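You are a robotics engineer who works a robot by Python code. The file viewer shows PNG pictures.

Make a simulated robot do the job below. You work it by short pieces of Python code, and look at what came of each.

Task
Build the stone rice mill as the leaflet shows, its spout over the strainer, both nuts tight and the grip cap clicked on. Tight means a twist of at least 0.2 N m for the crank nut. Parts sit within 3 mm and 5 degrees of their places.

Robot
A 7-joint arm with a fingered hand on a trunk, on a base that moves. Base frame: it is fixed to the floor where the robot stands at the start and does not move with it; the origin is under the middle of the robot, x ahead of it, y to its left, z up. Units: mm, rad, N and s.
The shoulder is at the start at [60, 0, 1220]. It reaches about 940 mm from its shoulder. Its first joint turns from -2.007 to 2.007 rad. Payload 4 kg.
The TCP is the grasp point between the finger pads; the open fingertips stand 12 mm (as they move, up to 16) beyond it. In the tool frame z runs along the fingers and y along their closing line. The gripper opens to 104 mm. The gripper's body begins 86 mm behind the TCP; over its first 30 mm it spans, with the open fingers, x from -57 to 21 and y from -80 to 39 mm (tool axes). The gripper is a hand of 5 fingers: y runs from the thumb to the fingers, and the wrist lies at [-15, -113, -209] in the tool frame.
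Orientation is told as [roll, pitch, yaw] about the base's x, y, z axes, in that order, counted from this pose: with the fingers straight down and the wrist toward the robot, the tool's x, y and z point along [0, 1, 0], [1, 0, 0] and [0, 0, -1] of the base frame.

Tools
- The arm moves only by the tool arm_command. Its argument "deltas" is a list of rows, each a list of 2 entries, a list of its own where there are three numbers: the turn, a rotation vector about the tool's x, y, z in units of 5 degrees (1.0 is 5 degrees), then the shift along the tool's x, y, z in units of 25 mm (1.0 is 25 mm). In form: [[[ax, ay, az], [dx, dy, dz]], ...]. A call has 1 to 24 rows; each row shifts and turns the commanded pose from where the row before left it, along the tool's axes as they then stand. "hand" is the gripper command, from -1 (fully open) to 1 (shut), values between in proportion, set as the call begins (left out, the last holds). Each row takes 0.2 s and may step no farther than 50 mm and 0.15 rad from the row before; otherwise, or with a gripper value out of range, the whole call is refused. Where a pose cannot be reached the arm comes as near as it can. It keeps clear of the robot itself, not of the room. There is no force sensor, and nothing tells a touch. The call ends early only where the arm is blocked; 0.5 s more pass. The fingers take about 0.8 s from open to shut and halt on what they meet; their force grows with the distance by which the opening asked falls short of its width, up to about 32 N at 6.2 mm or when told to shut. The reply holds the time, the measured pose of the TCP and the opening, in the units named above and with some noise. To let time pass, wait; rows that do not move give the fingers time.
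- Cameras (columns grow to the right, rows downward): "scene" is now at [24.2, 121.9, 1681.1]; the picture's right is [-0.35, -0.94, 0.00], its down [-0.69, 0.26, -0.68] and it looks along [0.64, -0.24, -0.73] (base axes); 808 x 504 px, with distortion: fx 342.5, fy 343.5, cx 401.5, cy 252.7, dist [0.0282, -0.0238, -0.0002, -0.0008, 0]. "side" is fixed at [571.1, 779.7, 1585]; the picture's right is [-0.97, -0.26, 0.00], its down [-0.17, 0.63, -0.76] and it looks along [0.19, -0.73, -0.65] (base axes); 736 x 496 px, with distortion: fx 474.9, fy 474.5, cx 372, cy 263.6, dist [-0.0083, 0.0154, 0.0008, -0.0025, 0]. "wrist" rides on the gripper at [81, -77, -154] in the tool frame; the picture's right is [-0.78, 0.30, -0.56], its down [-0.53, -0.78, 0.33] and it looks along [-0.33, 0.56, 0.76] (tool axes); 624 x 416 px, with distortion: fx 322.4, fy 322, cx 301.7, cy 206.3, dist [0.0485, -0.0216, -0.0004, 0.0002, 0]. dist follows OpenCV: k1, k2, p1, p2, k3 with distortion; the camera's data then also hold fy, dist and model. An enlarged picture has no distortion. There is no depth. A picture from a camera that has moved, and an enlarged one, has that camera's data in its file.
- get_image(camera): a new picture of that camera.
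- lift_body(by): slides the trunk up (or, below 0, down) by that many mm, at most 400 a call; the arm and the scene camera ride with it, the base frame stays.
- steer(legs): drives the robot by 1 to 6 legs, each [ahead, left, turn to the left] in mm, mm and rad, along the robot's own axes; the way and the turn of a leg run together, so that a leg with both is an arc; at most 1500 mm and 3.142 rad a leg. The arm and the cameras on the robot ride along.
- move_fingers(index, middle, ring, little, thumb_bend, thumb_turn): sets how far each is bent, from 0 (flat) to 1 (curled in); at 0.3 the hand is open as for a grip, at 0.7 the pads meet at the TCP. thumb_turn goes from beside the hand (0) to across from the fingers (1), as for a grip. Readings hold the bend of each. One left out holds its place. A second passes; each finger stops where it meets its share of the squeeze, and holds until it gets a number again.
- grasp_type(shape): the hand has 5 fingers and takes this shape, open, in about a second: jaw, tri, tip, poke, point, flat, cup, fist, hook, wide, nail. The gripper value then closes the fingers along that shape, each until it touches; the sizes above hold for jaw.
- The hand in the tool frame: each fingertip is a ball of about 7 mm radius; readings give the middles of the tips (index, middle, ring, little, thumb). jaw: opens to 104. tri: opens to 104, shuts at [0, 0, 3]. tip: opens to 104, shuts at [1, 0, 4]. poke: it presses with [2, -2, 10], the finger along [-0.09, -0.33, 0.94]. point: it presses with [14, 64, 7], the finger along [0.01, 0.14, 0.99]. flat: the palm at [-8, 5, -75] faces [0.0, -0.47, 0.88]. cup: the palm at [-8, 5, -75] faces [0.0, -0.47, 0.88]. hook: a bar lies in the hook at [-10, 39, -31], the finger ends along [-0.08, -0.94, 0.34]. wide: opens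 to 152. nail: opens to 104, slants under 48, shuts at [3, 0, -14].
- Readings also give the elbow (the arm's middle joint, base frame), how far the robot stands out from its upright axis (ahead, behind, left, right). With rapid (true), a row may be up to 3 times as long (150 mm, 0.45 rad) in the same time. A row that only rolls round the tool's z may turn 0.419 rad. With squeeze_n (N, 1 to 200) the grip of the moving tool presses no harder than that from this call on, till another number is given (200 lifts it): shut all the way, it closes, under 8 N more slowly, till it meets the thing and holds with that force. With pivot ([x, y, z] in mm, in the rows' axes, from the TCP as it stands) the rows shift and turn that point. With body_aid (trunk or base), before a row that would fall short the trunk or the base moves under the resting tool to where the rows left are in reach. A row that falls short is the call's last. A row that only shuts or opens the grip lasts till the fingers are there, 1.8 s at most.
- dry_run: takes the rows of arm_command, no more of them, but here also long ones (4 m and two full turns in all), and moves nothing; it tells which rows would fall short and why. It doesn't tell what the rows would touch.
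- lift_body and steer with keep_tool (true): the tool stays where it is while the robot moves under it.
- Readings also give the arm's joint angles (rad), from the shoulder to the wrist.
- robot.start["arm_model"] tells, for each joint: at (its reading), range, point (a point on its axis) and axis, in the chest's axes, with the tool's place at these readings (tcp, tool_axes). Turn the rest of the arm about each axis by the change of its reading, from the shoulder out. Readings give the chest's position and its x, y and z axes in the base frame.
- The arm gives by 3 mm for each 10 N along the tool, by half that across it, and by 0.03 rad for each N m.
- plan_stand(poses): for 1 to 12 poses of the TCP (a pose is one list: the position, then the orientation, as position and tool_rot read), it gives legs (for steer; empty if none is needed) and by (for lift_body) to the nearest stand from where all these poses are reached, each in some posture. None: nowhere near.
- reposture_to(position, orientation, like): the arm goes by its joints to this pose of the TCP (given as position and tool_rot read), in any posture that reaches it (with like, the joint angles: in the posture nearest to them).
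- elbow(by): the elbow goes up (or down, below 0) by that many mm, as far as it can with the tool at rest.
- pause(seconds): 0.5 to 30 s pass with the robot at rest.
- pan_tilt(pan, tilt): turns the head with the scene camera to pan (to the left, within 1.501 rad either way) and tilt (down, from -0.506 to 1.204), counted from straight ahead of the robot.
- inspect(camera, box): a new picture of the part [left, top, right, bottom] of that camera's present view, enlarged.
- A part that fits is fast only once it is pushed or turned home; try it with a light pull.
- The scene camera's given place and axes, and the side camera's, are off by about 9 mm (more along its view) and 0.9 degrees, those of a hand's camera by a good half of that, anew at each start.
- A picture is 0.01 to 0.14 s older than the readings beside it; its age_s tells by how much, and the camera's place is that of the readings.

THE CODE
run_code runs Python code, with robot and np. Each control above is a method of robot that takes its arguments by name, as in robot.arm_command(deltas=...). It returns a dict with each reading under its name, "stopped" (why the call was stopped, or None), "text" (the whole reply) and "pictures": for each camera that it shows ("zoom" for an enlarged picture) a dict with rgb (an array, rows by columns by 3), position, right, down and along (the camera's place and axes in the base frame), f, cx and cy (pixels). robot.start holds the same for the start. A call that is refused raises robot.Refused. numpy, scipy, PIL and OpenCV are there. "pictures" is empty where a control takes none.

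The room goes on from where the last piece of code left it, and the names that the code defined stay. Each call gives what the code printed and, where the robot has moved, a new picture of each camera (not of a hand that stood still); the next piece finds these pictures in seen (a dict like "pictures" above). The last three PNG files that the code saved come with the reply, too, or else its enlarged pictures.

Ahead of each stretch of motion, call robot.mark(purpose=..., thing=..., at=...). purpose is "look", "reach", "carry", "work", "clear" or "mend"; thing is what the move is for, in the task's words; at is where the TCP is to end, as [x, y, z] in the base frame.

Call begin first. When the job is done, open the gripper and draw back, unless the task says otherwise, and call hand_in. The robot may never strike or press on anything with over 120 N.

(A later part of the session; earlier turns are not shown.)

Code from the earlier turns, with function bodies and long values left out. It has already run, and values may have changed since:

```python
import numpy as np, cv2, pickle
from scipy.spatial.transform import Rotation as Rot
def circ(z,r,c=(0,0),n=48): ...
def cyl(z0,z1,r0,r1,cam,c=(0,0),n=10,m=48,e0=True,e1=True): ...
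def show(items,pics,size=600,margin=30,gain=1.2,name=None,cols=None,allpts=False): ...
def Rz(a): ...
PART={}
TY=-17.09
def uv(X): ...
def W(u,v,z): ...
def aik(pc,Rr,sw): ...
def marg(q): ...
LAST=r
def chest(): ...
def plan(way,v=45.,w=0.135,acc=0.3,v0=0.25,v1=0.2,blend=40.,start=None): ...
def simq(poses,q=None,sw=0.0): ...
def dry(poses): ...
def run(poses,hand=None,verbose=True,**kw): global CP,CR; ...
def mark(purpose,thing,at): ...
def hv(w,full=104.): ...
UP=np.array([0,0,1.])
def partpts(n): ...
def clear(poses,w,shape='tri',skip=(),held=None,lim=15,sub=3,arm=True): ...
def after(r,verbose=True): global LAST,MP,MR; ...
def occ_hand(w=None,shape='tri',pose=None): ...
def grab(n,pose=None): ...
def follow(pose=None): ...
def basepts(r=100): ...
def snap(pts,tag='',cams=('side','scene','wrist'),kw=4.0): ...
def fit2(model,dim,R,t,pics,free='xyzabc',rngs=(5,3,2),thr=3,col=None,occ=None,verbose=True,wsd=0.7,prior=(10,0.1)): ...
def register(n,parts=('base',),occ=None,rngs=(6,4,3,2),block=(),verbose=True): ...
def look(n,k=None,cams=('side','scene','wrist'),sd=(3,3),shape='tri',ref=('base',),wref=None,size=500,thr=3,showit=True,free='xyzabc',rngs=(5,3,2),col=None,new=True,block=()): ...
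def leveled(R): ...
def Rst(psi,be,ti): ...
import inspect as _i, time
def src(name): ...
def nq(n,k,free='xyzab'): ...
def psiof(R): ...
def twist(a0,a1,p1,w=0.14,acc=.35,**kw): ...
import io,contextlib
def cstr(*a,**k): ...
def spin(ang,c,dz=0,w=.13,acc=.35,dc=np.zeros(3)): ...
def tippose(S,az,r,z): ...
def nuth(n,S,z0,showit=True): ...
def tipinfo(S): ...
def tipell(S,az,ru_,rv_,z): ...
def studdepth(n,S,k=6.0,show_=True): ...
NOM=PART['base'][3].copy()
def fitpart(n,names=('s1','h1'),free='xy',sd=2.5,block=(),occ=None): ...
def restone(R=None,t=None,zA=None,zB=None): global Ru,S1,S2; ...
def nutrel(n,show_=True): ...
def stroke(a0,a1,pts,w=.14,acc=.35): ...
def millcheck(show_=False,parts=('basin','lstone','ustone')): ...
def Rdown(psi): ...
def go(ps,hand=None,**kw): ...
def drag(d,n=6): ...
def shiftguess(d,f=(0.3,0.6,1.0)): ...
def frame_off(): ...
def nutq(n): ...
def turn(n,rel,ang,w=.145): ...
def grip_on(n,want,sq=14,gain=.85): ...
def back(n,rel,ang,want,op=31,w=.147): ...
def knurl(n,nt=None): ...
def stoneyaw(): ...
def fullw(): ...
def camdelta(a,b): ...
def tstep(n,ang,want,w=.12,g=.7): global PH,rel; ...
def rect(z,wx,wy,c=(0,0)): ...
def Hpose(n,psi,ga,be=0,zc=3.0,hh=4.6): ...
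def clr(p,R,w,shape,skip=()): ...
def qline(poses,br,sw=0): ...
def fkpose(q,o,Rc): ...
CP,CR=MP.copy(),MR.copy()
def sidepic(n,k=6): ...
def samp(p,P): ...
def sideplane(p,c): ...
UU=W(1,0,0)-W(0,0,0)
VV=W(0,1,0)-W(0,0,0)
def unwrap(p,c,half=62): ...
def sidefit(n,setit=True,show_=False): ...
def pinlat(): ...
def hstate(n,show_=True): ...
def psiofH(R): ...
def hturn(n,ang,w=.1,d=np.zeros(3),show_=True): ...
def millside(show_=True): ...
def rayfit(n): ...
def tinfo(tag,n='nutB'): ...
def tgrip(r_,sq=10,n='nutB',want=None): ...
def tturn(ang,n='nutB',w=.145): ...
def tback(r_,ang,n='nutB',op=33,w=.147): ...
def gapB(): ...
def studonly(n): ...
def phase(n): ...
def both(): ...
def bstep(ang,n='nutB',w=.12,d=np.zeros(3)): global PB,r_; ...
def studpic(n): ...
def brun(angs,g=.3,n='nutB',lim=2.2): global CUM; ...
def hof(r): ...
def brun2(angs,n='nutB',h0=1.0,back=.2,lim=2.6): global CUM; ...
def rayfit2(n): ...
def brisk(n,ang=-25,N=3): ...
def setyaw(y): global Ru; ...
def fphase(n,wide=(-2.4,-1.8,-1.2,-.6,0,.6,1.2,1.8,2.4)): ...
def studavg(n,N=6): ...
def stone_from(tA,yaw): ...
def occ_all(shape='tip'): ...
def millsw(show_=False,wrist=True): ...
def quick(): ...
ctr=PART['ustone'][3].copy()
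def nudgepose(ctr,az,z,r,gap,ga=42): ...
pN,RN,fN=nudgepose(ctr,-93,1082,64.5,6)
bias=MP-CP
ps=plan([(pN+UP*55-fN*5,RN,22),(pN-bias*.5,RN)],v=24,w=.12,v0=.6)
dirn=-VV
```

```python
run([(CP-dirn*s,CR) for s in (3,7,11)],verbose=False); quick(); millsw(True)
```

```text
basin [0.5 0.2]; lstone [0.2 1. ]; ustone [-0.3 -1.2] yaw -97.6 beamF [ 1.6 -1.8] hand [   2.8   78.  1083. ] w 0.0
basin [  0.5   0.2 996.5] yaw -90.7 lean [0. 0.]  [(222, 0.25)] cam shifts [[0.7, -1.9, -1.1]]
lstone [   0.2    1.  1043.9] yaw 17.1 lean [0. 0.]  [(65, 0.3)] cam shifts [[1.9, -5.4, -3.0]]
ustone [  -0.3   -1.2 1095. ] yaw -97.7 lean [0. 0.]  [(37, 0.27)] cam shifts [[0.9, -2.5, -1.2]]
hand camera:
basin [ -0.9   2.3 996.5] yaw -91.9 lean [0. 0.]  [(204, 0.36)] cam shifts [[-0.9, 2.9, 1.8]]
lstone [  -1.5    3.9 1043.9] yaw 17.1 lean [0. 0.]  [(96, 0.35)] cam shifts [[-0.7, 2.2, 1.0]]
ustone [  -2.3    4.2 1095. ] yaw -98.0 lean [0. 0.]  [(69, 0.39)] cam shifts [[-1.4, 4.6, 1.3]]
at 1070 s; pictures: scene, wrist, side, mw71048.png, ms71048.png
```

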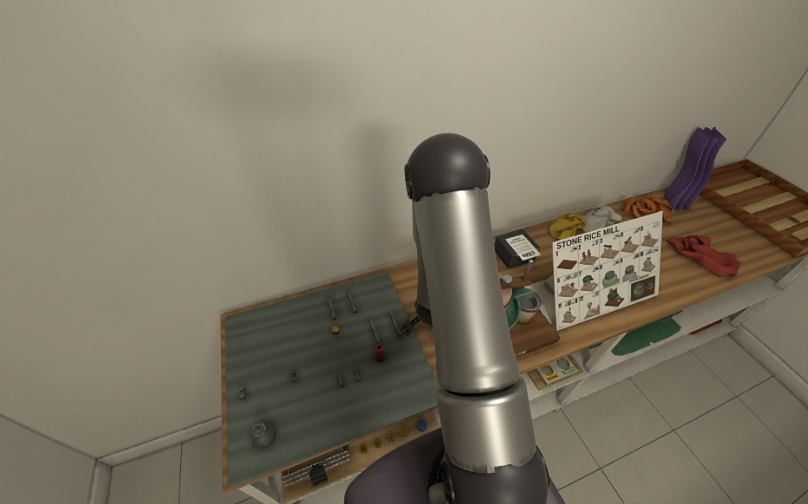

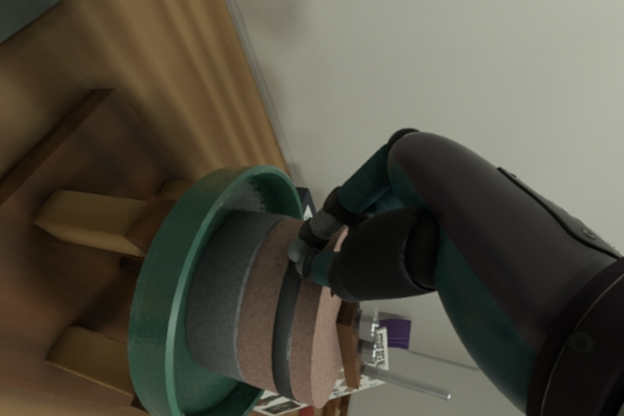

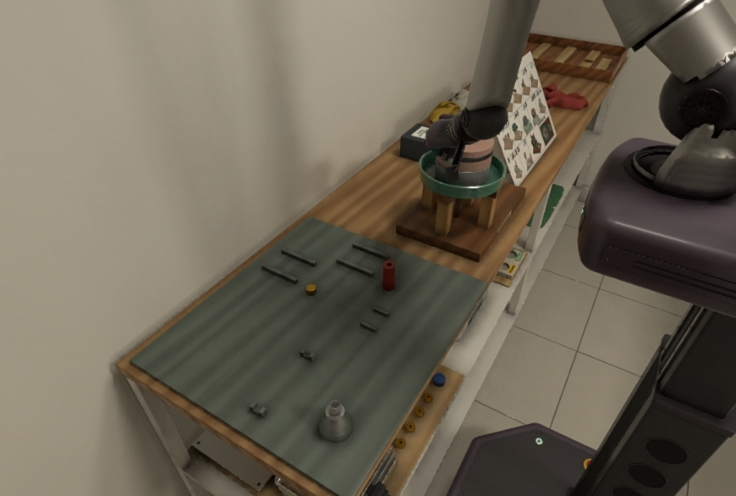

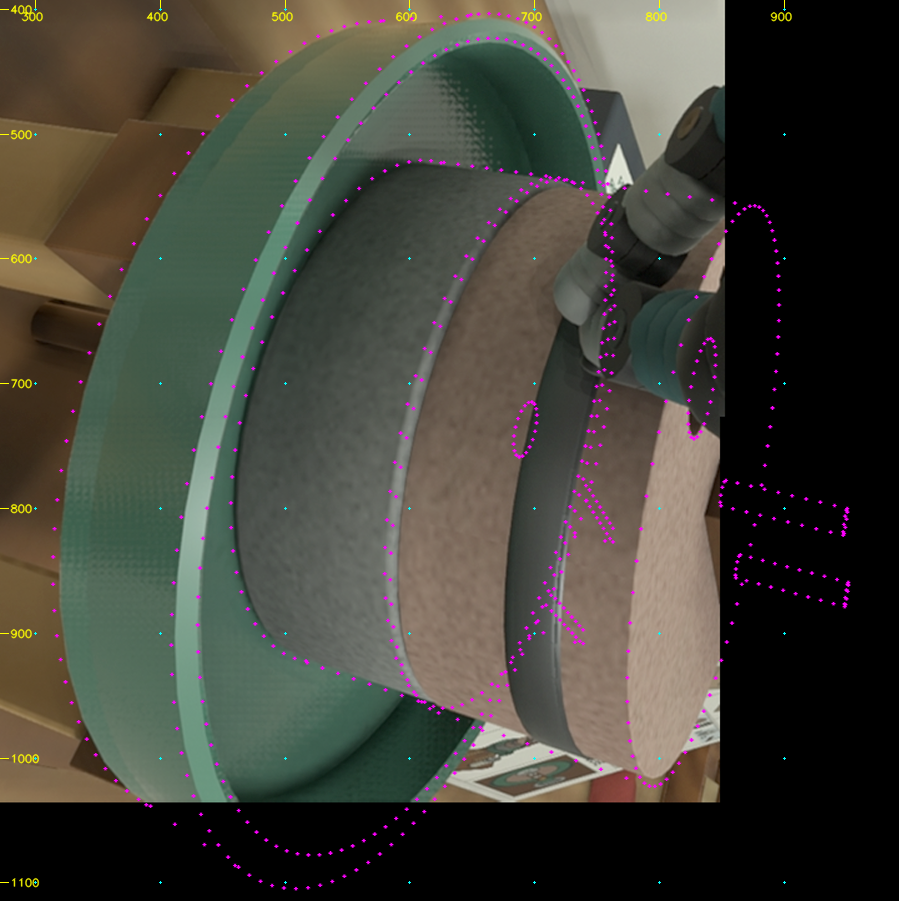

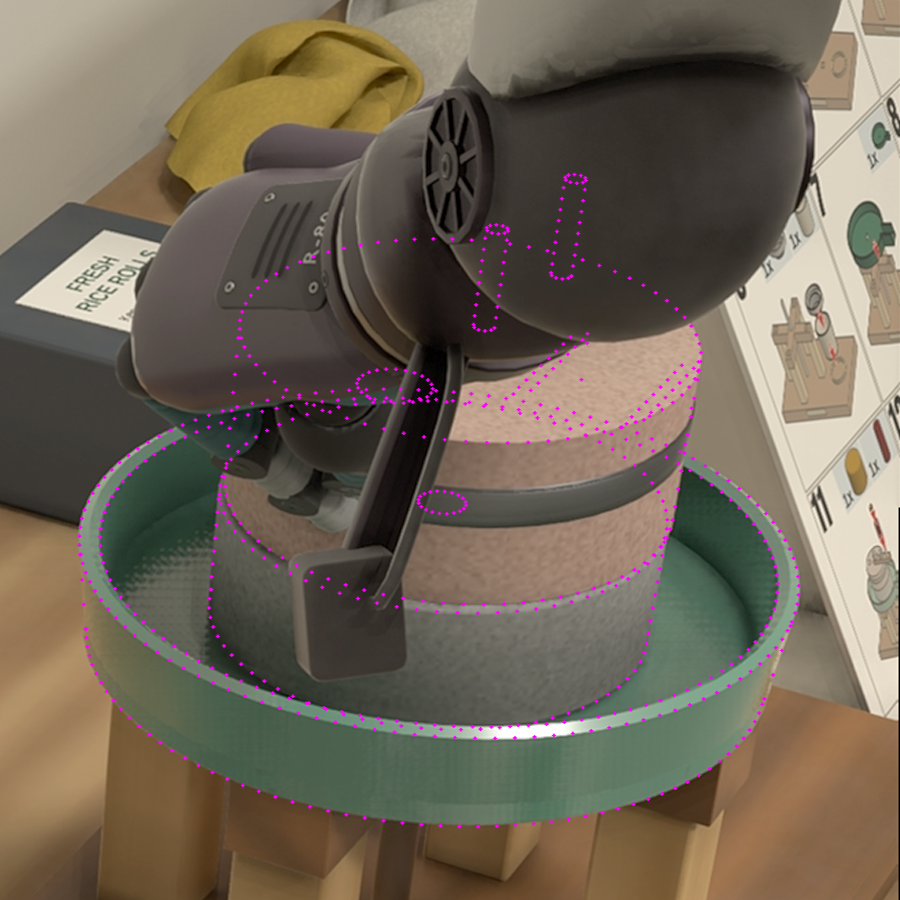

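```python
for n in ('grip','cap','funnel'):
    print(n,'before',uv(PART[n][3]).round(1))
    R_,t_=look(n,cams=('side','scene'),sd=(3,0.01),shape=None,ref=None,free='xyz',size=450)
    print(n,uv(t_).round(1),R_[:,2].round(3))
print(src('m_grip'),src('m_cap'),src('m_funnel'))
```

```text
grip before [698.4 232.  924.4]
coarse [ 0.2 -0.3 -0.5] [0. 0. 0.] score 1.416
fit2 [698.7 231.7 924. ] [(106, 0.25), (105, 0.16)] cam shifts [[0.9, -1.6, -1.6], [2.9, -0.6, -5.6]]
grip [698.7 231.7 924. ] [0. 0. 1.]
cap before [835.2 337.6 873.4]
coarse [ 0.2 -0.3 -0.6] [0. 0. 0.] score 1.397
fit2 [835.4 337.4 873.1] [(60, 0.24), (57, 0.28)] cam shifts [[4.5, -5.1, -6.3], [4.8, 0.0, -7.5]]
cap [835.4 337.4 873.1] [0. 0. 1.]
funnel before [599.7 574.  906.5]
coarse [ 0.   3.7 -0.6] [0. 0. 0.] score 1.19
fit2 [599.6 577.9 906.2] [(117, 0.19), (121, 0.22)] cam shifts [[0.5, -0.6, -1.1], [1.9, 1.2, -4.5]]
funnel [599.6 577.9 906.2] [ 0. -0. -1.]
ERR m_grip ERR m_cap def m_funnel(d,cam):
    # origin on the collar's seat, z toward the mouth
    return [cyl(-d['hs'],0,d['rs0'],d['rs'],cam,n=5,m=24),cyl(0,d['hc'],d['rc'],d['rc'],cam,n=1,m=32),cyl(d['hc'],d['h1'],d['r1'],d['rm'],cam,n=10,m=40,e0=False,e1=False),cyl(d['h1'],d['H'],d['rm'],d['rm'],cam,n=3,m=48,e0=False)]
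at 1070 s; pictures: c710799.png, c710848.png, c710911.png
```

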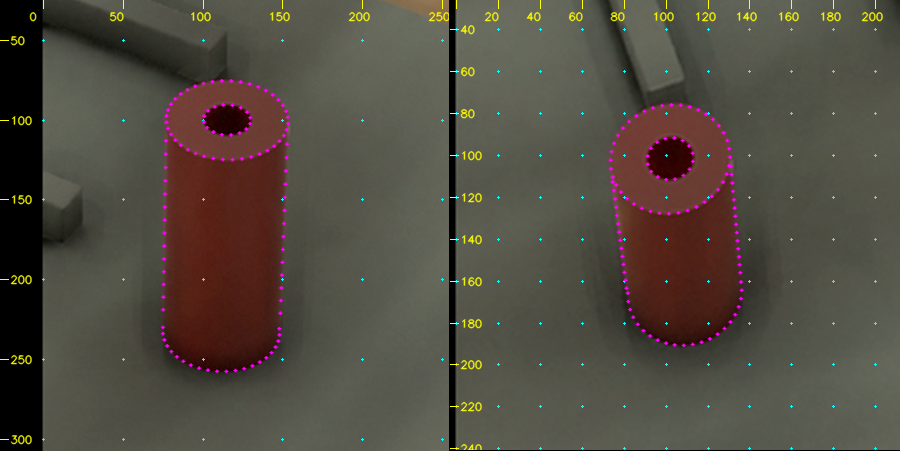

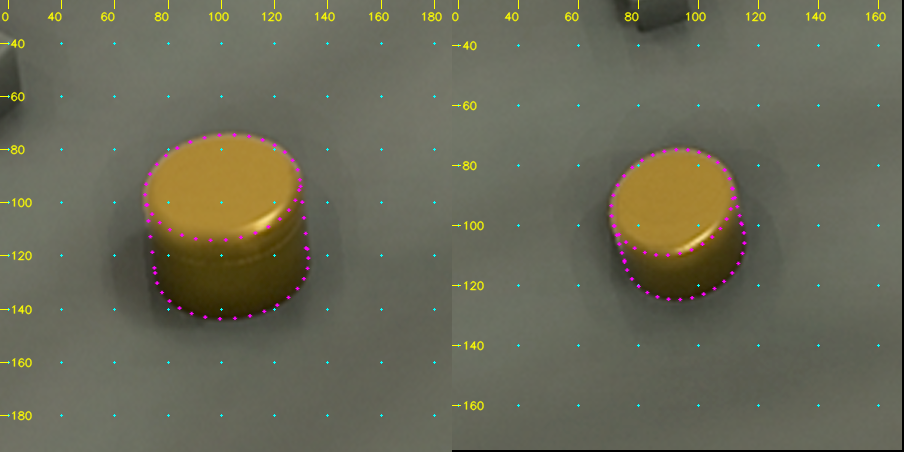

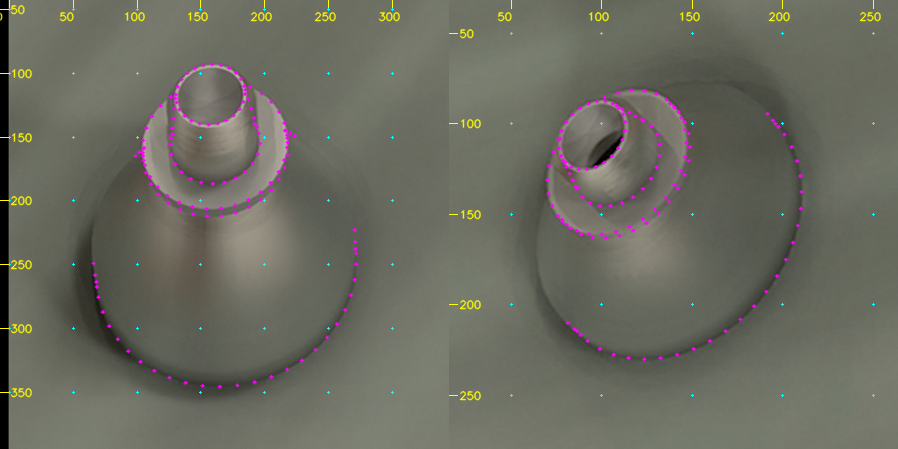

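```python
o,Rc=chest(); print(uv(o))
pin=PART['crank'][3]+PART['crank'][2]@[91.5,0,0]; print(uv(pin-NOM))
tg=PART['grip'][3]; tc=PART['cap'][3]
def scan(p,dz=0,ga=0,psis=range(-150,151,20),br=-1):
    out=[]
    for psi in psis:
        R=Rst(psi,0,ga); s=[q for q in aik(Rc.T@(p-o-UP*dz),Rc.T@R,0) if q[1]>0 and np.sign(q[5])==br]
        out.append('   --    ' if not s else '%4.1f/%4.1f'%(marg(s[0]),s[0][5]))
    return ' '.join(out)
print('psi        ',' '.join('%9d'%p for p in range(-150,151,20)))
for dz in (0,-150):
  for br in (-1,1):
    print('dz',dz,'br',br)
    for nm,p in (('grip',tg-UP*12),('cap',tc),('pin hi',pin+UP*135),('pin lo',pin+UP*55)): print('  %-8s'%nm,scan(p,dz,br=br))
```

```text
[ 203.58  207.28 1371.4 ]
[ -13.72 -100.09 1106.5 ]
psi              -150      -130      -110       -90       -70       -50       -30       -10        10        30        50        70        90       110       130       150
dz 0 br -1
  grip     -0.1/-1.2  0.1/-1.1  0.4/-0.9  0.7/-0.8  1.0/-0.7  0.9/-0.6  0.8/-0.6  0.8/-0.7  0.8/-0.7  0.8/-0.6  0.9/-0.6  1.1/-0.7  0.7/-0.8  0.4/-0.9  0.2/-1.1  0.0/-1.2
  cap         --        --        --      0.3/-1.2  0.6/-0.9  0.9/-0.7  1.2/-0.5  1.2/-0.3  1.2/-0.3  1.2/-0.3  1.1/-0.4  0.8/-0.7  0.6/-0.9  0.3/-1.3    --        --    
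  pin hi    0.3/-1.5  0.4/-1.2  0.5/-1.0  0.6/-0.7  0.5/-0.4 -0.0/-0.2  0.4/-0.3  0.6/-0.6  0.5/-0.9  0.4/-1.1  0.4/-1.4  0.3/-1.6  0.1/-1.8 -0.0/-2.0 -0.2/-2.0 -0.2/-2.0
  pin lo    0.3/-1.3  0.4/-1.1  0.6/-0.9  0.8/-0.6  0.9/-0.3  0.8/-0.1  0.9/-0.2  0.8/-0.5  0.7/-0.7  0.5/-1.0  0.4/-1.3  0.3/-1.5  0.1/-1.7 -0.0/-1.8 -0.2/-1.9 -0.2/-1.9
dz 0 br 1
  grip      0.1/ 1.2  0.2/ 1.1  0.3/ 0.9  0.3/ 0.8  0.2/ 0.7 -0.0/ 0.6 -0.1/ 0.6 -0.1/ 0.7 -0.1/ 0.7 -0.1/ 0.6  0.1/ 0.6  0.3/ 0.7  0.4/ 0.8  0.3/ 0.9  0.3/ 1.1  0.1/ 1.2
  cap         --        --        --      0.5/ 1.2  0.8/ 0.9  0.8/ 0.7  0.6/ 0.5  0.4/ 0.3 -0.2/ 0.3  0.4/ 0.3  0.7/ 0.4  0.9/ 0.7  0.7/ 0.9  0.3/ 1.3    --        --    
  pin hi    0.5/ 1.5  0.8/ 1.2  1.0/ 1.0  0.9/ 0.7  0.8/ 0.4  0.8/ 0.2  0.8/ 0.3  0.9/ 0.6  1.0/ 0.9  0.9/ 1.1  0.6/ 1.4  0.4/ 1.6  0.2/ 1.8  0.0/ 2.0 -0.0/ 2.0  0.0/ 2.0
  pin lo    0.7/ 1.3  0.9/ 1.1  1.0/ 0.9  1.0/ 0.6  0.9/ 0.3  0.9/ 0.1  0.9/ 0.2  1.0/ 0.5  1.0/ 0.7  1.0/ 1.0  0.7/ 1.3  0.5/ 1.5  0.3/ 1.7  0.2/ 1.8 -0.0/ 1.9  0.0/ 1.9
dz -150 br -1
  grip     -0.1/-1.3  0.1/-1.2  0.3/-1.1  0.5/-0.9  0.8/-0.7  0.7/-0.6  0.6/-0.5  0.5/-0.5  0.5/-0.4  0.6/-0.5  0.7/-0.6  0.8/-0.7  0.6/-0.9  0.4/-1.1  0.2/-1.2  0.0/-1.3
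  cap         --      0.0/-1.7  0.2/-1.5  0.3/-1.2  0.5/-1.0  0.8/-0.7  1.1/-0.5  1.1/-0.3  1.1/-0.1  1.1/-0.2  1.1/-0.5  0.7/-0.7  0.5/-1.0  0.4/-1.2  0.2/-1.5  0.1/-1.8
  pin hi    0.2/-1.8  0.4/-1.5  0.4/-1.3  0.3/-1.0  0.2/-0.8 -0.2/-0.6  0.0/-0.7  0.3/-0.9  0.4/-1.1  0.4/-1.4  0.3/-1.7  0.1/-1.9 -0.2/-2.2    --        --     -0.5/-2.5
  pin lo    0.3/-1.6  0.4/-1.4  0.4/-1.1  0.5/-0.8  0.3/-0.6 -0.1/-0.4  0.2/-0.5  0.4/-0.7  0.4/-1.0  0.4/-1.2  0.3/-1.5  0.3/-1.7  0.0/-2.0 -0.1/-2.1 -0.2/-2.2 -0.2/-2.2
dz -150 br 1
  grip      0.1/ 1.3  0.3/ 1.2  0.4/ 1.1  0.5/ 0.9  0.5/ 0.7  0.4/ 0.6  0.2/ 0.5 -0.0/ 0.5 -0.0/ 0.4  0.2/ 0.5  0.5/ 0.6  0.6/ 0.7  0.5/ 0.9  0.5/ 1.1  0.3/ 1.2  0.2/ 1.3
  cap         --      0.3/ 1.7  0.5/ 1.5  0.7/ 1.2  0.8/ 1.0  0.9/ 0.7  0.9/ 0.5  0.7/ 0.3 -0.2/ 0.1  0.8/ 0.2  1.0/ 0.5  1.0/ 0.7  0.9/ 1.0  0.8/ 1.2  0.5/ 1.5  0.1/ 1.8
  pin hi    0.2/ 1.8  0.5/ 1.5  0.8/ 1.3  0.7/ 1.0  0.6/ 0.8  0.6/ 0.6  0.6/ 0.7  0.7/ 0.9  0.8/ 1.1  0.6/ 1.4  0.3/ 1.7  0.1/ 1.9 -0.2/ 2.2    --        --     -0.5/ 2.5
  pin lo    0.4/ 1.6  0.7/ 1.4  0.9/ 1.1  0.8/ 0.8  0.7/ 0.6  0.7/ 0.4  0.7/ 0.5  0.8/ 0.7  0.9/ 1.0  0.8/ 1.2  0.5/ 1.5  0.3/ 1.7  0.0/ 2.0 -0.1/ 2.1 -0.2/ 2.2 -0.2/ 2.2
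at 1070 s; pictures: none, as the robot has not moved
```

```python
RG=Rdown(30); WG=np.array([0,-1.0,-11.5])     # top of the grip in the tool frame
pG=tg-RG@WG; hov=pG+UP*45
ps=plan([(CP+VV*70+UP*8,Rst(5,0,33),45),(hov,RG)],v=40,w=.125)
clear(ps,0,'tip',lim=25); print(len(ps)); print(simq(ps)[::3].round(1))
mark('reach','red grip',pG)
go(ps)
r=robot.grasp_type(shape='tri'); after(r)
R_,t_=look('grip',cams=('side','scene','wrist'),sd=(2,0.01),shape='tri',ref=None,free='xyz',size=450); print(uv(t_),MR.T@(t_-MP))
```

```text
clear: ustone/thumb 18.7@0, ustone/index 20.1@0, grip/thumb 22.5@9, grip/index 22.9@9 of 10
10
[[ 0.2  0.8 -0.   2.2  0.6 -0.8 -1. ]
 [ 0.2  0.8 -0.   2.2  0.3 -0.6 -0.8]
 [ 0.2  1.  -0.   2.1 -0.3 -0.6 -0.3]
 [ 0.1  1.1 -0.   1.9 -0.7 -0.6  0.1]]
t 1072.3 stopped None | tcp [697.4 233.  958.4] err [-2.1  0.8  0.8] [-1.7  0.6 -0.8] rot [-0.1   0.08  0.31] | w 0.0 q [ 0.58  1.24  0.47  1.92 -0.27 -0.36 -0.76] cz 1371.2
t 1074.1 stopped None | tcp [697.3 233.  958.4] err [-2.2  0.8  0.8] [-1.7  0.7 -0.9] rot [-0.1   0.08  0.31] | w 95.2 q [ 0.59  1.25  0.47  1.92 -0.27 -0.36 -0.76] cz 1371.2
coarse [0.3 0.1 0.2] [0. 0. 0.] score 1.595
fit2 [698.6 231.7 924.2] [(106, 0.2), (72, 0.31), (102, 0.32)] cam shifts [[1.1, -1.8, -1.6], [3.2, -0.6, -6.1], [0.7, -0.4, -2.3]]
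[698.61 231.71 924.2 ] [-1.71  0.58 34.16]
at 1078 s; pictures: scene, wrist, side, c711489.png
```

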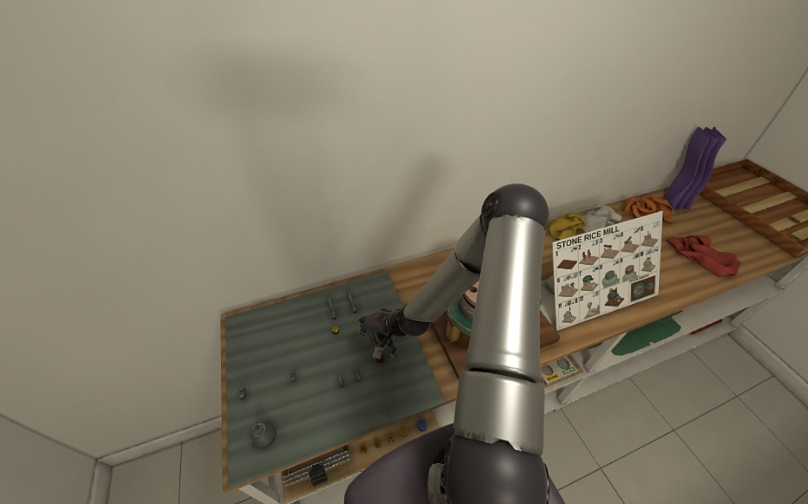

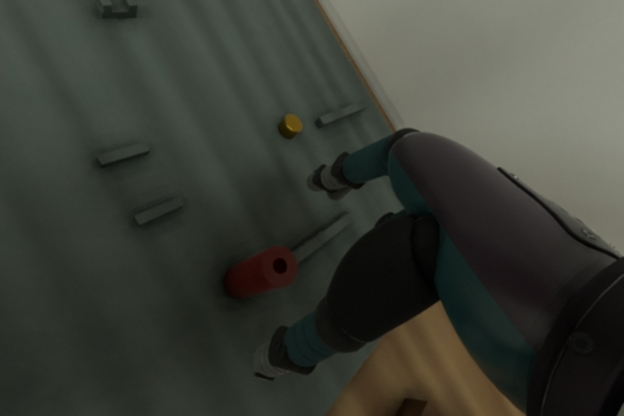

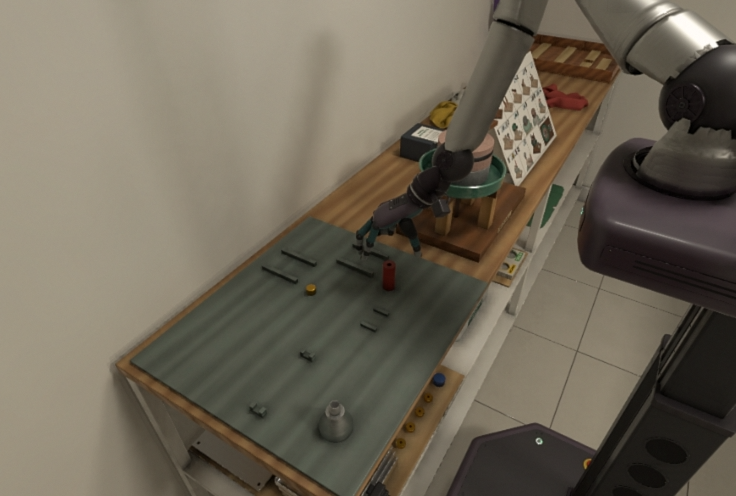

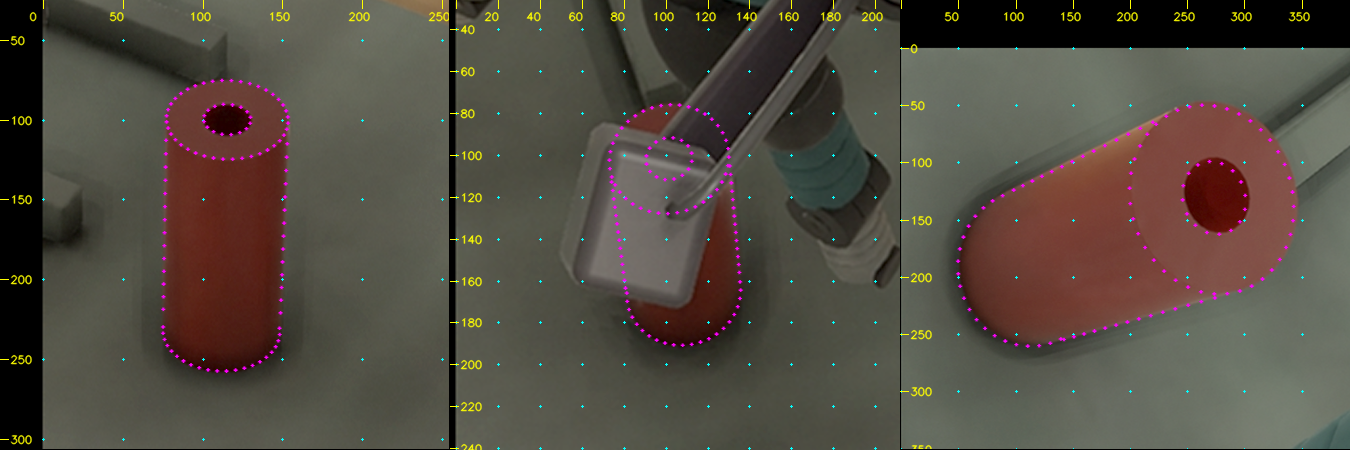

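```python
tg=PART['grip'][3].copy(); d=MR@(MR.T@(tg-MP)-WG)
go(plan([(CP+d,CR)],v=14),hand=hv(42,102))
R_,t_=look('grip',cams=('side','wrist'),sd=None,shape='tri',ref=None,free='xyz',showit=False); e=MR.T@(t_-MP)-WG; print(e)
if np.hypot(*e[:2])>1.0: run([(CP+MR@np.r_[e[:2],0]*.85,CR)]*2,verbose=False); print(MR.T@(t_-MP)-WG)
run([(CP,CR)],hand=1.0,squeeze_n=12); print(LAST['fingertips'])
R_,t_=look('grip',cams=('side','scene','wrist'),sd=(1,1),shape='tri',ref=None,free='xyzab',size=450); print(uv(t_),MR.T@(t_-MP),np.degrees(uv(R_[:,2])))
```

```text
t 1082.2 stopped None | tcp [700.4 232.5 912.4] err [-1.3  1.1  0.5] [ 0.8  1.2 -0.4] rot [-0.18  0.21  0.35] | w 43.2 q [ 0.58  1.38  0.45  1.82 -0.31 -0.38 -0.77] cz 1371.2
fit2 [697.9 232.7 924.9] [(105, 0.16), (83, 0.2)] cam shifts [[0.3, -0.7, -0.7], [0.4, -0.1, 0.3]]
[ 1.43 -1.11 -1.08]
[ 1.25 -0.53 -1.2 ]
t 1085.0 stopped None | tcp [699.9 232.6 912.3] err [-0.4  0.6  0.4] [0.2 0.9 0.1] rot [-0.08  0.2   0.44] | w 18.0 q [ 0.58  1.38  0.45  1.82 -0.31 -0.38 -0.77] cz 1371.2
[[9.4, 16.9, 4.3], [-8.2, 13.2, 3.8], [-25.1, -6.9, -60.8], [-36.1, -7.6, -66.0], [0.0, -18.2, 3.2]]
coarse [ 1.   2.  -0.2] [-1.7  0.3  0. ] score 1.595
fit2 [699.2 234.7 924.8] [(86, 0.12), (56, 0.26), (78, 0.17)] cam shifts [[1.2, -2.2, -2.1], [1.1, -0.1, -2.1], [0.8, -0.6, -0.5]]
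[699.19 234.66 924.77] [  2.17   0.42 -12.45] [ 0.31  2.28 57.25]
at 1085 s; pictures: scene, wrist, side, c711900.png
```

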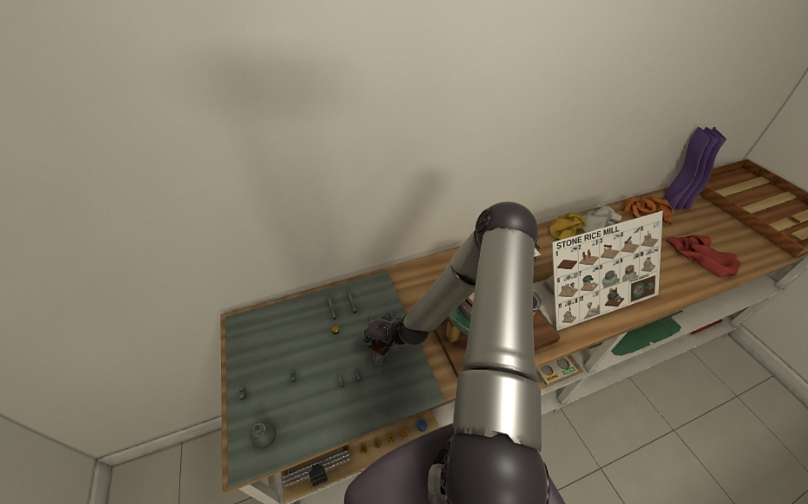

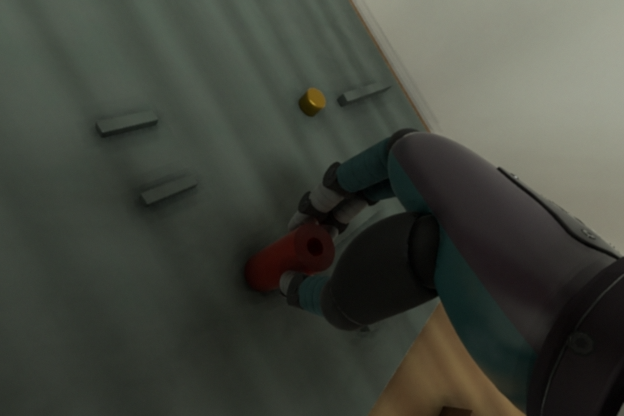

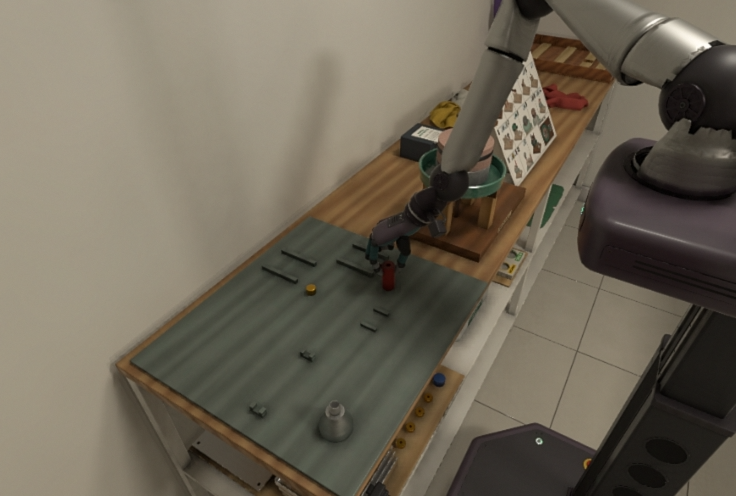

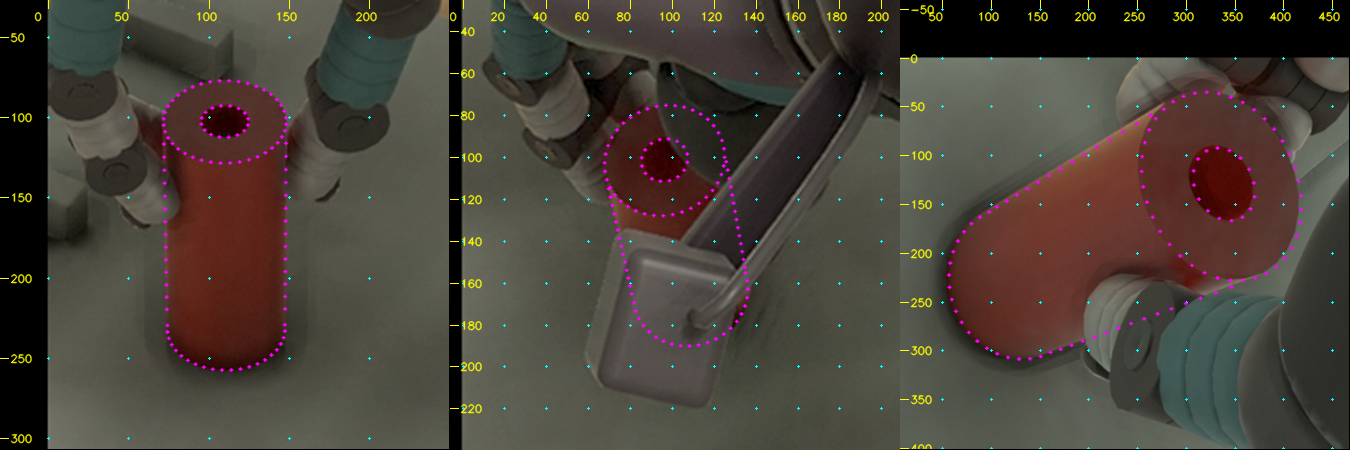

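```python
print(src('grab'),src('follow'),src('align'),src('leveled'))
grab('grip')
Rg,tg=PART['grip'][2:]
def upright(n):
    """tool rotation and offset that stand the held part upright"""
    R,t=PART[n][2:]; ax=np.cross(R[:,2],UP); Q=Rot.from_rotvec(ax/max(1e-9,np.linalg.norm(ax))*np.arcsin(np.linalg.norm(ax))).as_matrix(); return Q,Q@(t-MP)
Q,off=upright('grip'); R1=Q@CR
pintop=pin+UP*75.5
p1=pintop+UP*(65.6+16)-off
ps=plan([(CP+UP*60,CR,30),(W(700,150,1215),R1,110),(p1+UP*8,R1,10),(p1,R1)],v=42,w=.12)
clear(ps,28,'tri',held=('grip',(MP,MR)),lim=30); print(len(ps)); print(dry(ps)[:200])
```

```text
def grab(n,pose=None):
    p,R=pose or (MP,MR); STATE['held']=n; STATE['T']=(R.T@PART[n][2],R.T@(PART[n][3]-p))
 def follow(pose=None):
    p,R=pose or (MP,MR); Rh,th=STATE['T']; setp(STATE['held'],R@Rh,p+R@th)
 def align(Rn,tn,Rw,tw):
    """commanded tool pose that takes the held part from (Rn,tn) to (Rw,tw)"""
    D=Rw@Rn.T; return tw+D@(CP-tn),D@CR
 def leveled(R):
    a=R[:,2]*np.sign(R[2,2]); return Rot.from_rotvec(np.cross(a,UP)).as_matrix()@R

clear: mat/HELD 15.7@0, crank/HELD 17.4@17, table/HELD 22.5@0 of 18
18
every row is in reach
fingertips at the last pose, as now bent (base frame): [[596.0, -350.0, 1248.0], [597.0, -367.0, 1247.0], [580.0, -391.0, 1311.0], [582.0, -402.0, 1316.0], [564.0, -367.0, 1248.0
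at 1085 s; pictures: scene, wrist, side
```

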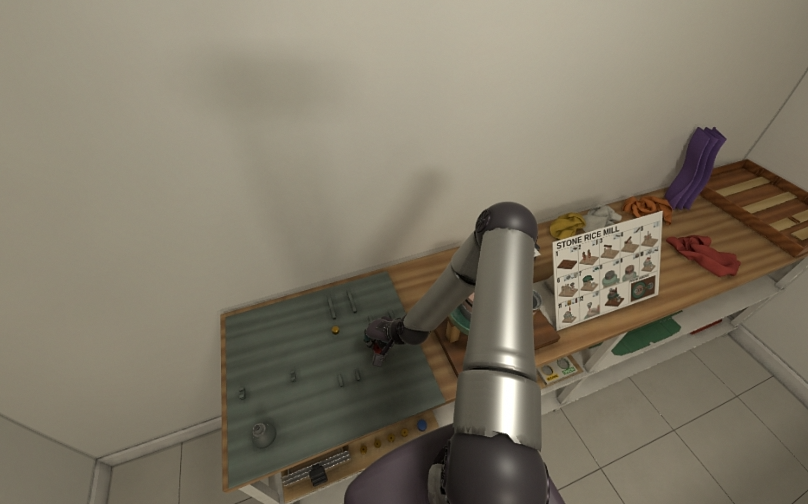

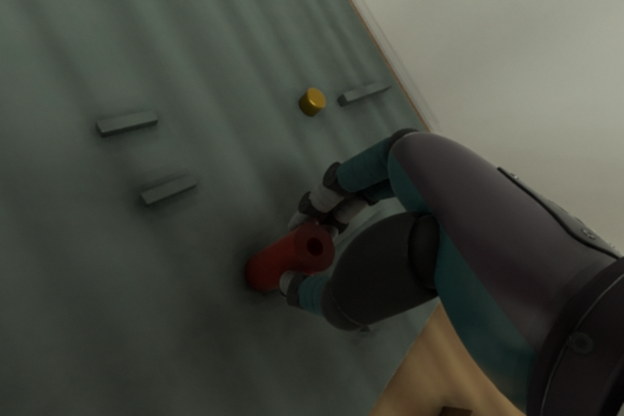

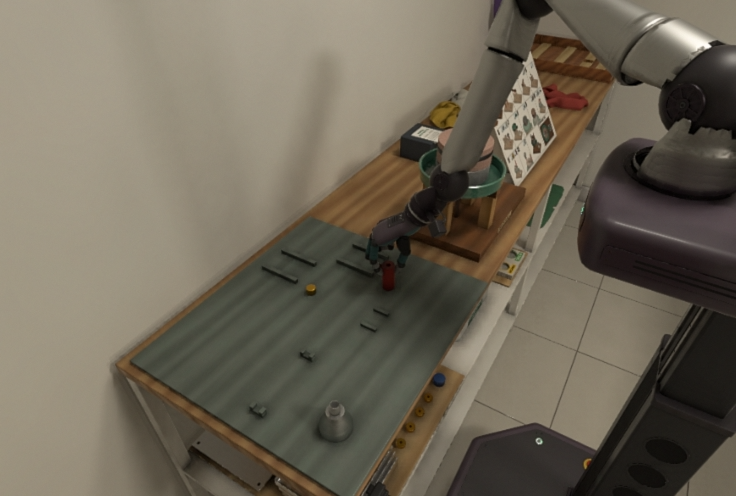

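```python
mark('carry','red grip',pintop-off+UP*(65.6-75.5))
go(ps); follow()
millcheck(False); frame_off()
R_,t_=look('grip',cams=('side','scene','wrist'),sd=(2,2),shape='tri',free='xyzab',size=500); print(uv(t_-NOM),MR.T@(t_-MP),np.degrees(uv(R_[:,2])))
```

```text
t 1089.9 stopped None | tcp [ 663.7 -180.2 1252. ] err [ 2.8 -3.1  0.9] [ 4.3 -1.3 -1. ] rot [0.09 0.17 0.16] | w 17.5 q [ 1.56  1.09  1.13  1.26 -0.3   1.07 -1.23] cz 1370.1
basin [  0.8  -0.  996.5] yaw -89.9 lean [0. 0.]  [(301, 0.3), (306, 0.17)] cam shifts [[0.9, -2.3, -1.2], [1.4, -1.3, -2.8]]
lstone [   0.3    0.9 1043.9] yaw 17.1 lean [0. 0.]  [(103, 0.28), (129, 0.4)] cam shifts [[2.0, -5.6, -3.1], [-1.7, 1.5, 2.9]]
ustone [   0.4   -1.9 1095. ] yaw -99.5 lean [0. 0.]  [(166, 0.29), (179, 0.18)] cam shifts [[2.2, -5.5, -2.6], [2.0, -2.0, -3.7]]
beamN [ 1.  -0.7] lean [0. 0.]; beamF [ 1.7 -1.5] lean [0. 0.]; leg_far [ 0.  -0.2] lean [ 0.4 -0.7]; leg_left [0.5 0.3] lean [ 0.4 -0.8]
coarse [ 2.   0.5 -2.1] [-0.4  1.   0. ] score 1.756
fit2 [ 664.8 -177.5 1262.9] [(83, 0.24), (83, 0.12), (73, 0.19)] cam shifts [[1.2, -3.3, -1.0], [2.6, -3.4, -3.6], [1.8, 0.7, -1.8]]
[  -9.03 -102.01 1262.86] [  2.19   2.61 -10.7 ] [ 0.57  0.09 57.29]
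at 1090 s; pictures: scene, wrist, side, c712683.png
```

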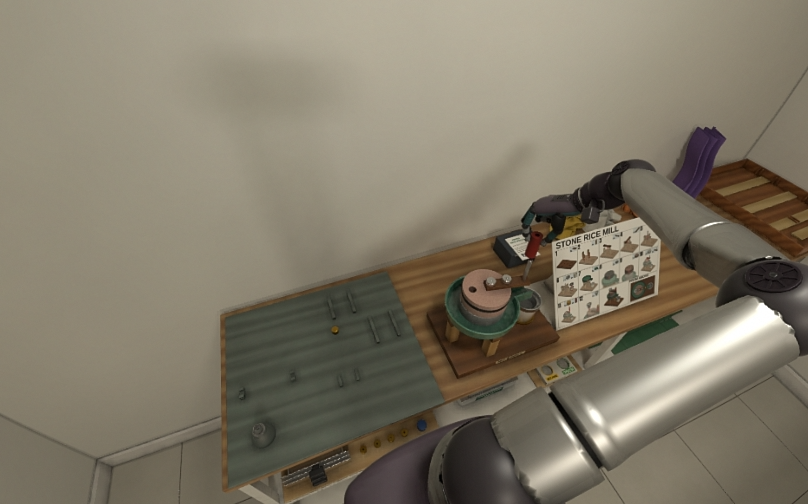

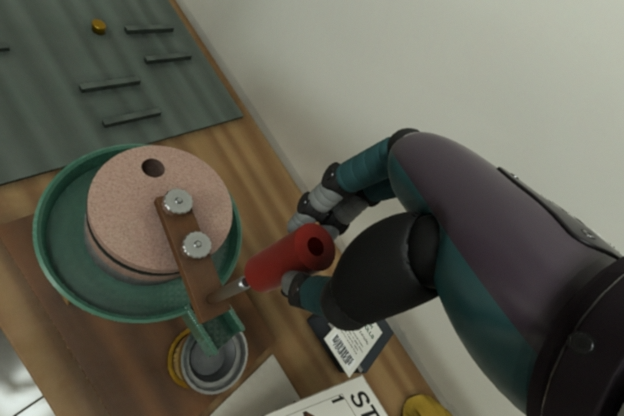

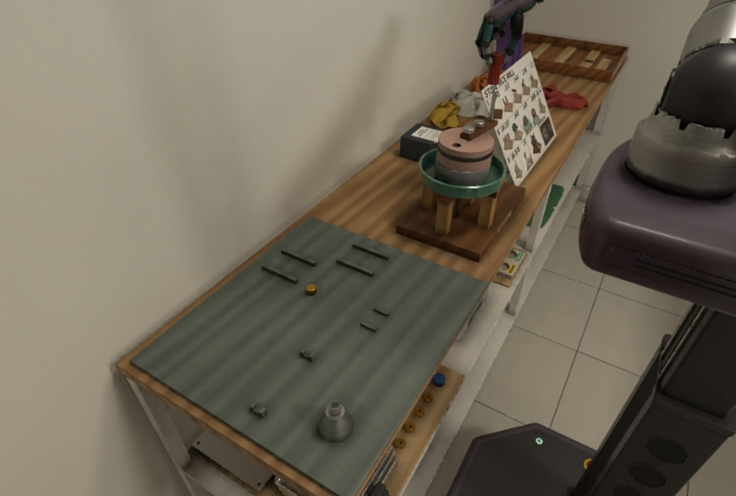

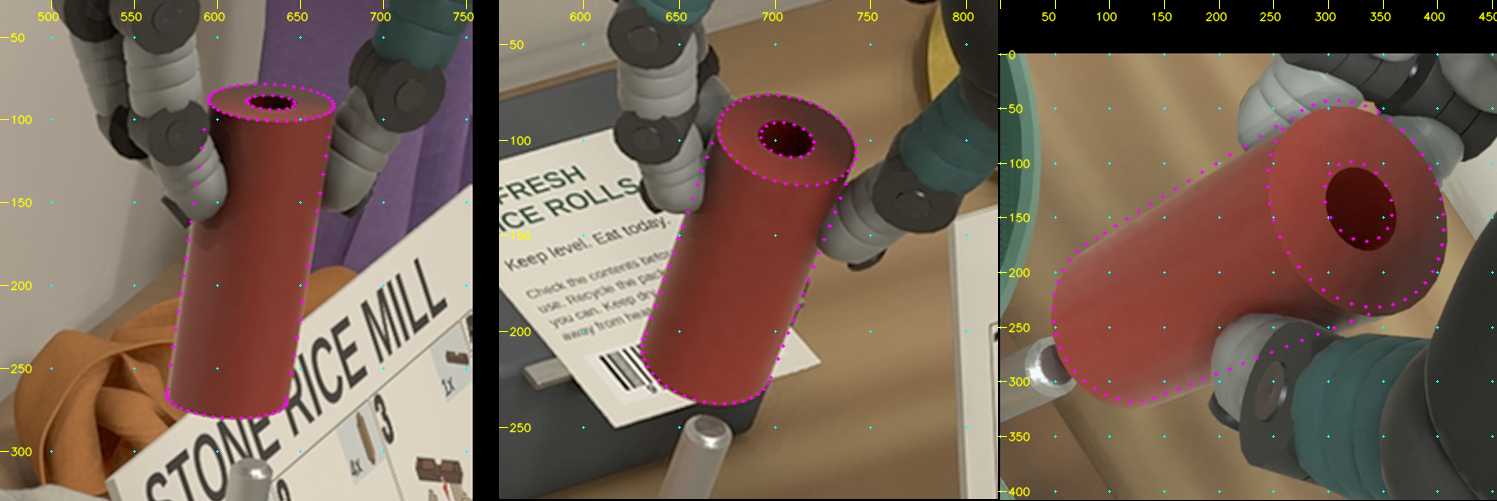

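```python
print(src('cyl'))
def m_pin(d,cam): return [cyl(-60,-2.0,4.96,4.96,cam,n=14,m=16,e0=False,e1=False),(circ(0,d['rt'],n=16),None)]
Rc_,tc_=PART['crank'][2:]; pt=tc_+Rc_@[91.5,0,75.5]
PIN=[m_pin,{'rt':3.2},np.eye(3),pt]
def pinfit(names=('s1','h1'),free='xyzab',show_=True):
    oc=np.vstack([occ_hand(shape='tri')]+([np.c_[PART['grip'][3]+np.outer(np.arange(-56,0,6),PART['grip'][2][:,2]),np.full(10,14.5)]]))
    best_=None
    d,R,t=fit2(*PIN,list(names),'xy',rngs=(8,5),occ=oc,verbose=False)
    d,R,t=fit2(PIN[0],PIN[1],R,t,list(names),free,rngs=(3,2,2),occ=oc); PIN[2],PIN[3]=R,t
    print('pin top',uv(t-NOM).round(2),'lean',np.degrees(uv(R[:,2])[:2]).round(2))
    if show_: show([tuple(PIN),PART['grip']],list(names),600,name='pn%d'%int(time.time()%100000),margin=20,gain=1.4)
pinfit()
Rg,tg=PART['grip'][2:]; gb=tg-Rg[:,2]*65.6; print('grip bottom - pin top',uv(gb-PIN[3]).round(2))
```

```text
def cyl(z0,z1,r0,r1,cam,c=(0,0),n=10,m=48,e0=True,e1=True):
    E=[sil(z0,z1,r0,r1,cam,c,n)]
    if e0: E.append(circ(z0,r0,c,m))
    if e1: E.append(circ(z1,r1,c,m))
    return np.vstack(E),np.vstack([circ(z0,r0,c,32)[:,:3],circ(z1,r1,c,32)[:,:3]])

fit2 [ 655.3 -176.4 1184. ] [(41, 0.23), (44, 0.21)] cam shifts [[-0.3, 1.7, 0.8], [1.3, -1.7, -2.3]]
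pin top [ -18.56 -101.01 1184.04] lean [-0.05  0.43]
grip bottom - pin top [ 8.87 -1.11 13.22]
at 1090 s; pictures: pn71286.png
```

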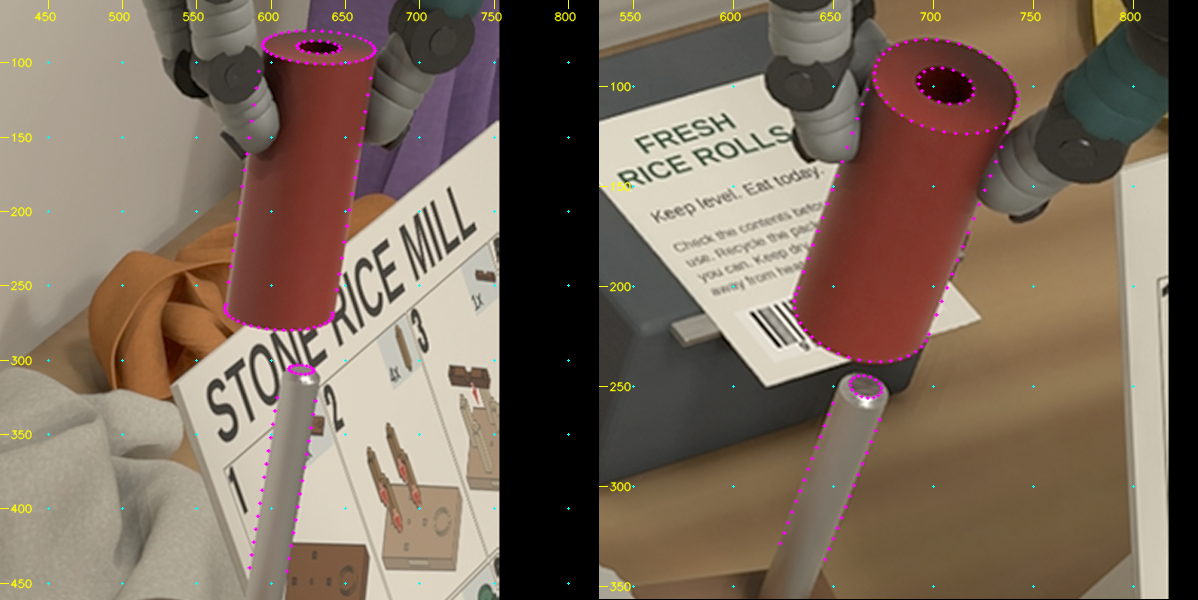

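```python
def gripoff(show_=False):
    follow(); pts=np.vstack([basepts(100),partpts('grip'),PIN[3]+circ(-60,8,n=6)[:,:3]]); snap(pts,'1',('side','scene')); oc=occ_hand(shape='tri')
    with contextlib.redirect_stdout(io.StringIO()):
        for a in('s1','h1'): register(a,('base',),occ=oc,block=['ustone','basin'],verbose=False)
        look('grip',cams=('side','scene'),sd=(1.5,1),shape='tri',free='xyzab',new=False,showit=False)
    grab('grip'); Rg,tg=PART['grip'][2:]; gb=tg-Rg[:,2]*65.6
    if gb[2]-PIN[3][2]>2: pinfit(free='xy',show_=show_)
    elif show_: show([tuple(PIN),PART['grip']],['s1','h1'],600,name='pn%d'%int(time.time()%100000),margin=20,gain=1.4)
    e=gb-PIN[3]; print('grip bottom - pin top',uv(e).round(2),'lean',np.degrees(uv(Rg[:,2])[:2]).round(2),'in tool',(MR.T@(tg-MP)).round(1),'err',uv(MP-CP).round(1)); return e
e=gripoff()
Rg,tg=PART['grip'][2:]; gb=tg-Rg[:,2]*65.6; Q=leveled(Rg)@Rg.T
tgt=PIN[3]+UP*5.5
p1=tgt+Q@(CP-gb); go(plan([(p1,Q@CR)],v=5),verbose=False); e=gripoff(True)
```

```text
fit2 [ 655.2 -176.5 1184. ] [(41, 0.21), (44, 0.21)] cam shifts [[-0.3, 1.6, 0.7], [1.2, -1.6, -2.2]]
pin top [ -18.59 -101.02 1184.04] lean [-0.05  0.43]
grip bottom - pin top [ 8.79 -0.68 13.39] lean [0.56 0.1 ] in tool [  2.6   2.7 -10.9] err [ 2.8 -3.1  0.9]
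fit2 [ 654.7 -175.7 1184. ] [(28, 0.18), (26, 0.2)] cam shifts [[-0.7, 2.2, 0.8], [1.0, -1.2, -1.5]]
pin top [ -19.11 -100.21 1184.04] lean [-0.05  0.43]
grip bottom - pin top [-1.6   2.68  6.37] lean [ 0.12 -0.8 ] in tool [  2.5   2.8 -12.4] err [ 0.6 -0.4  0.3]
at 1092 s; pictures: scene, wrist, side, pn71338.png
```

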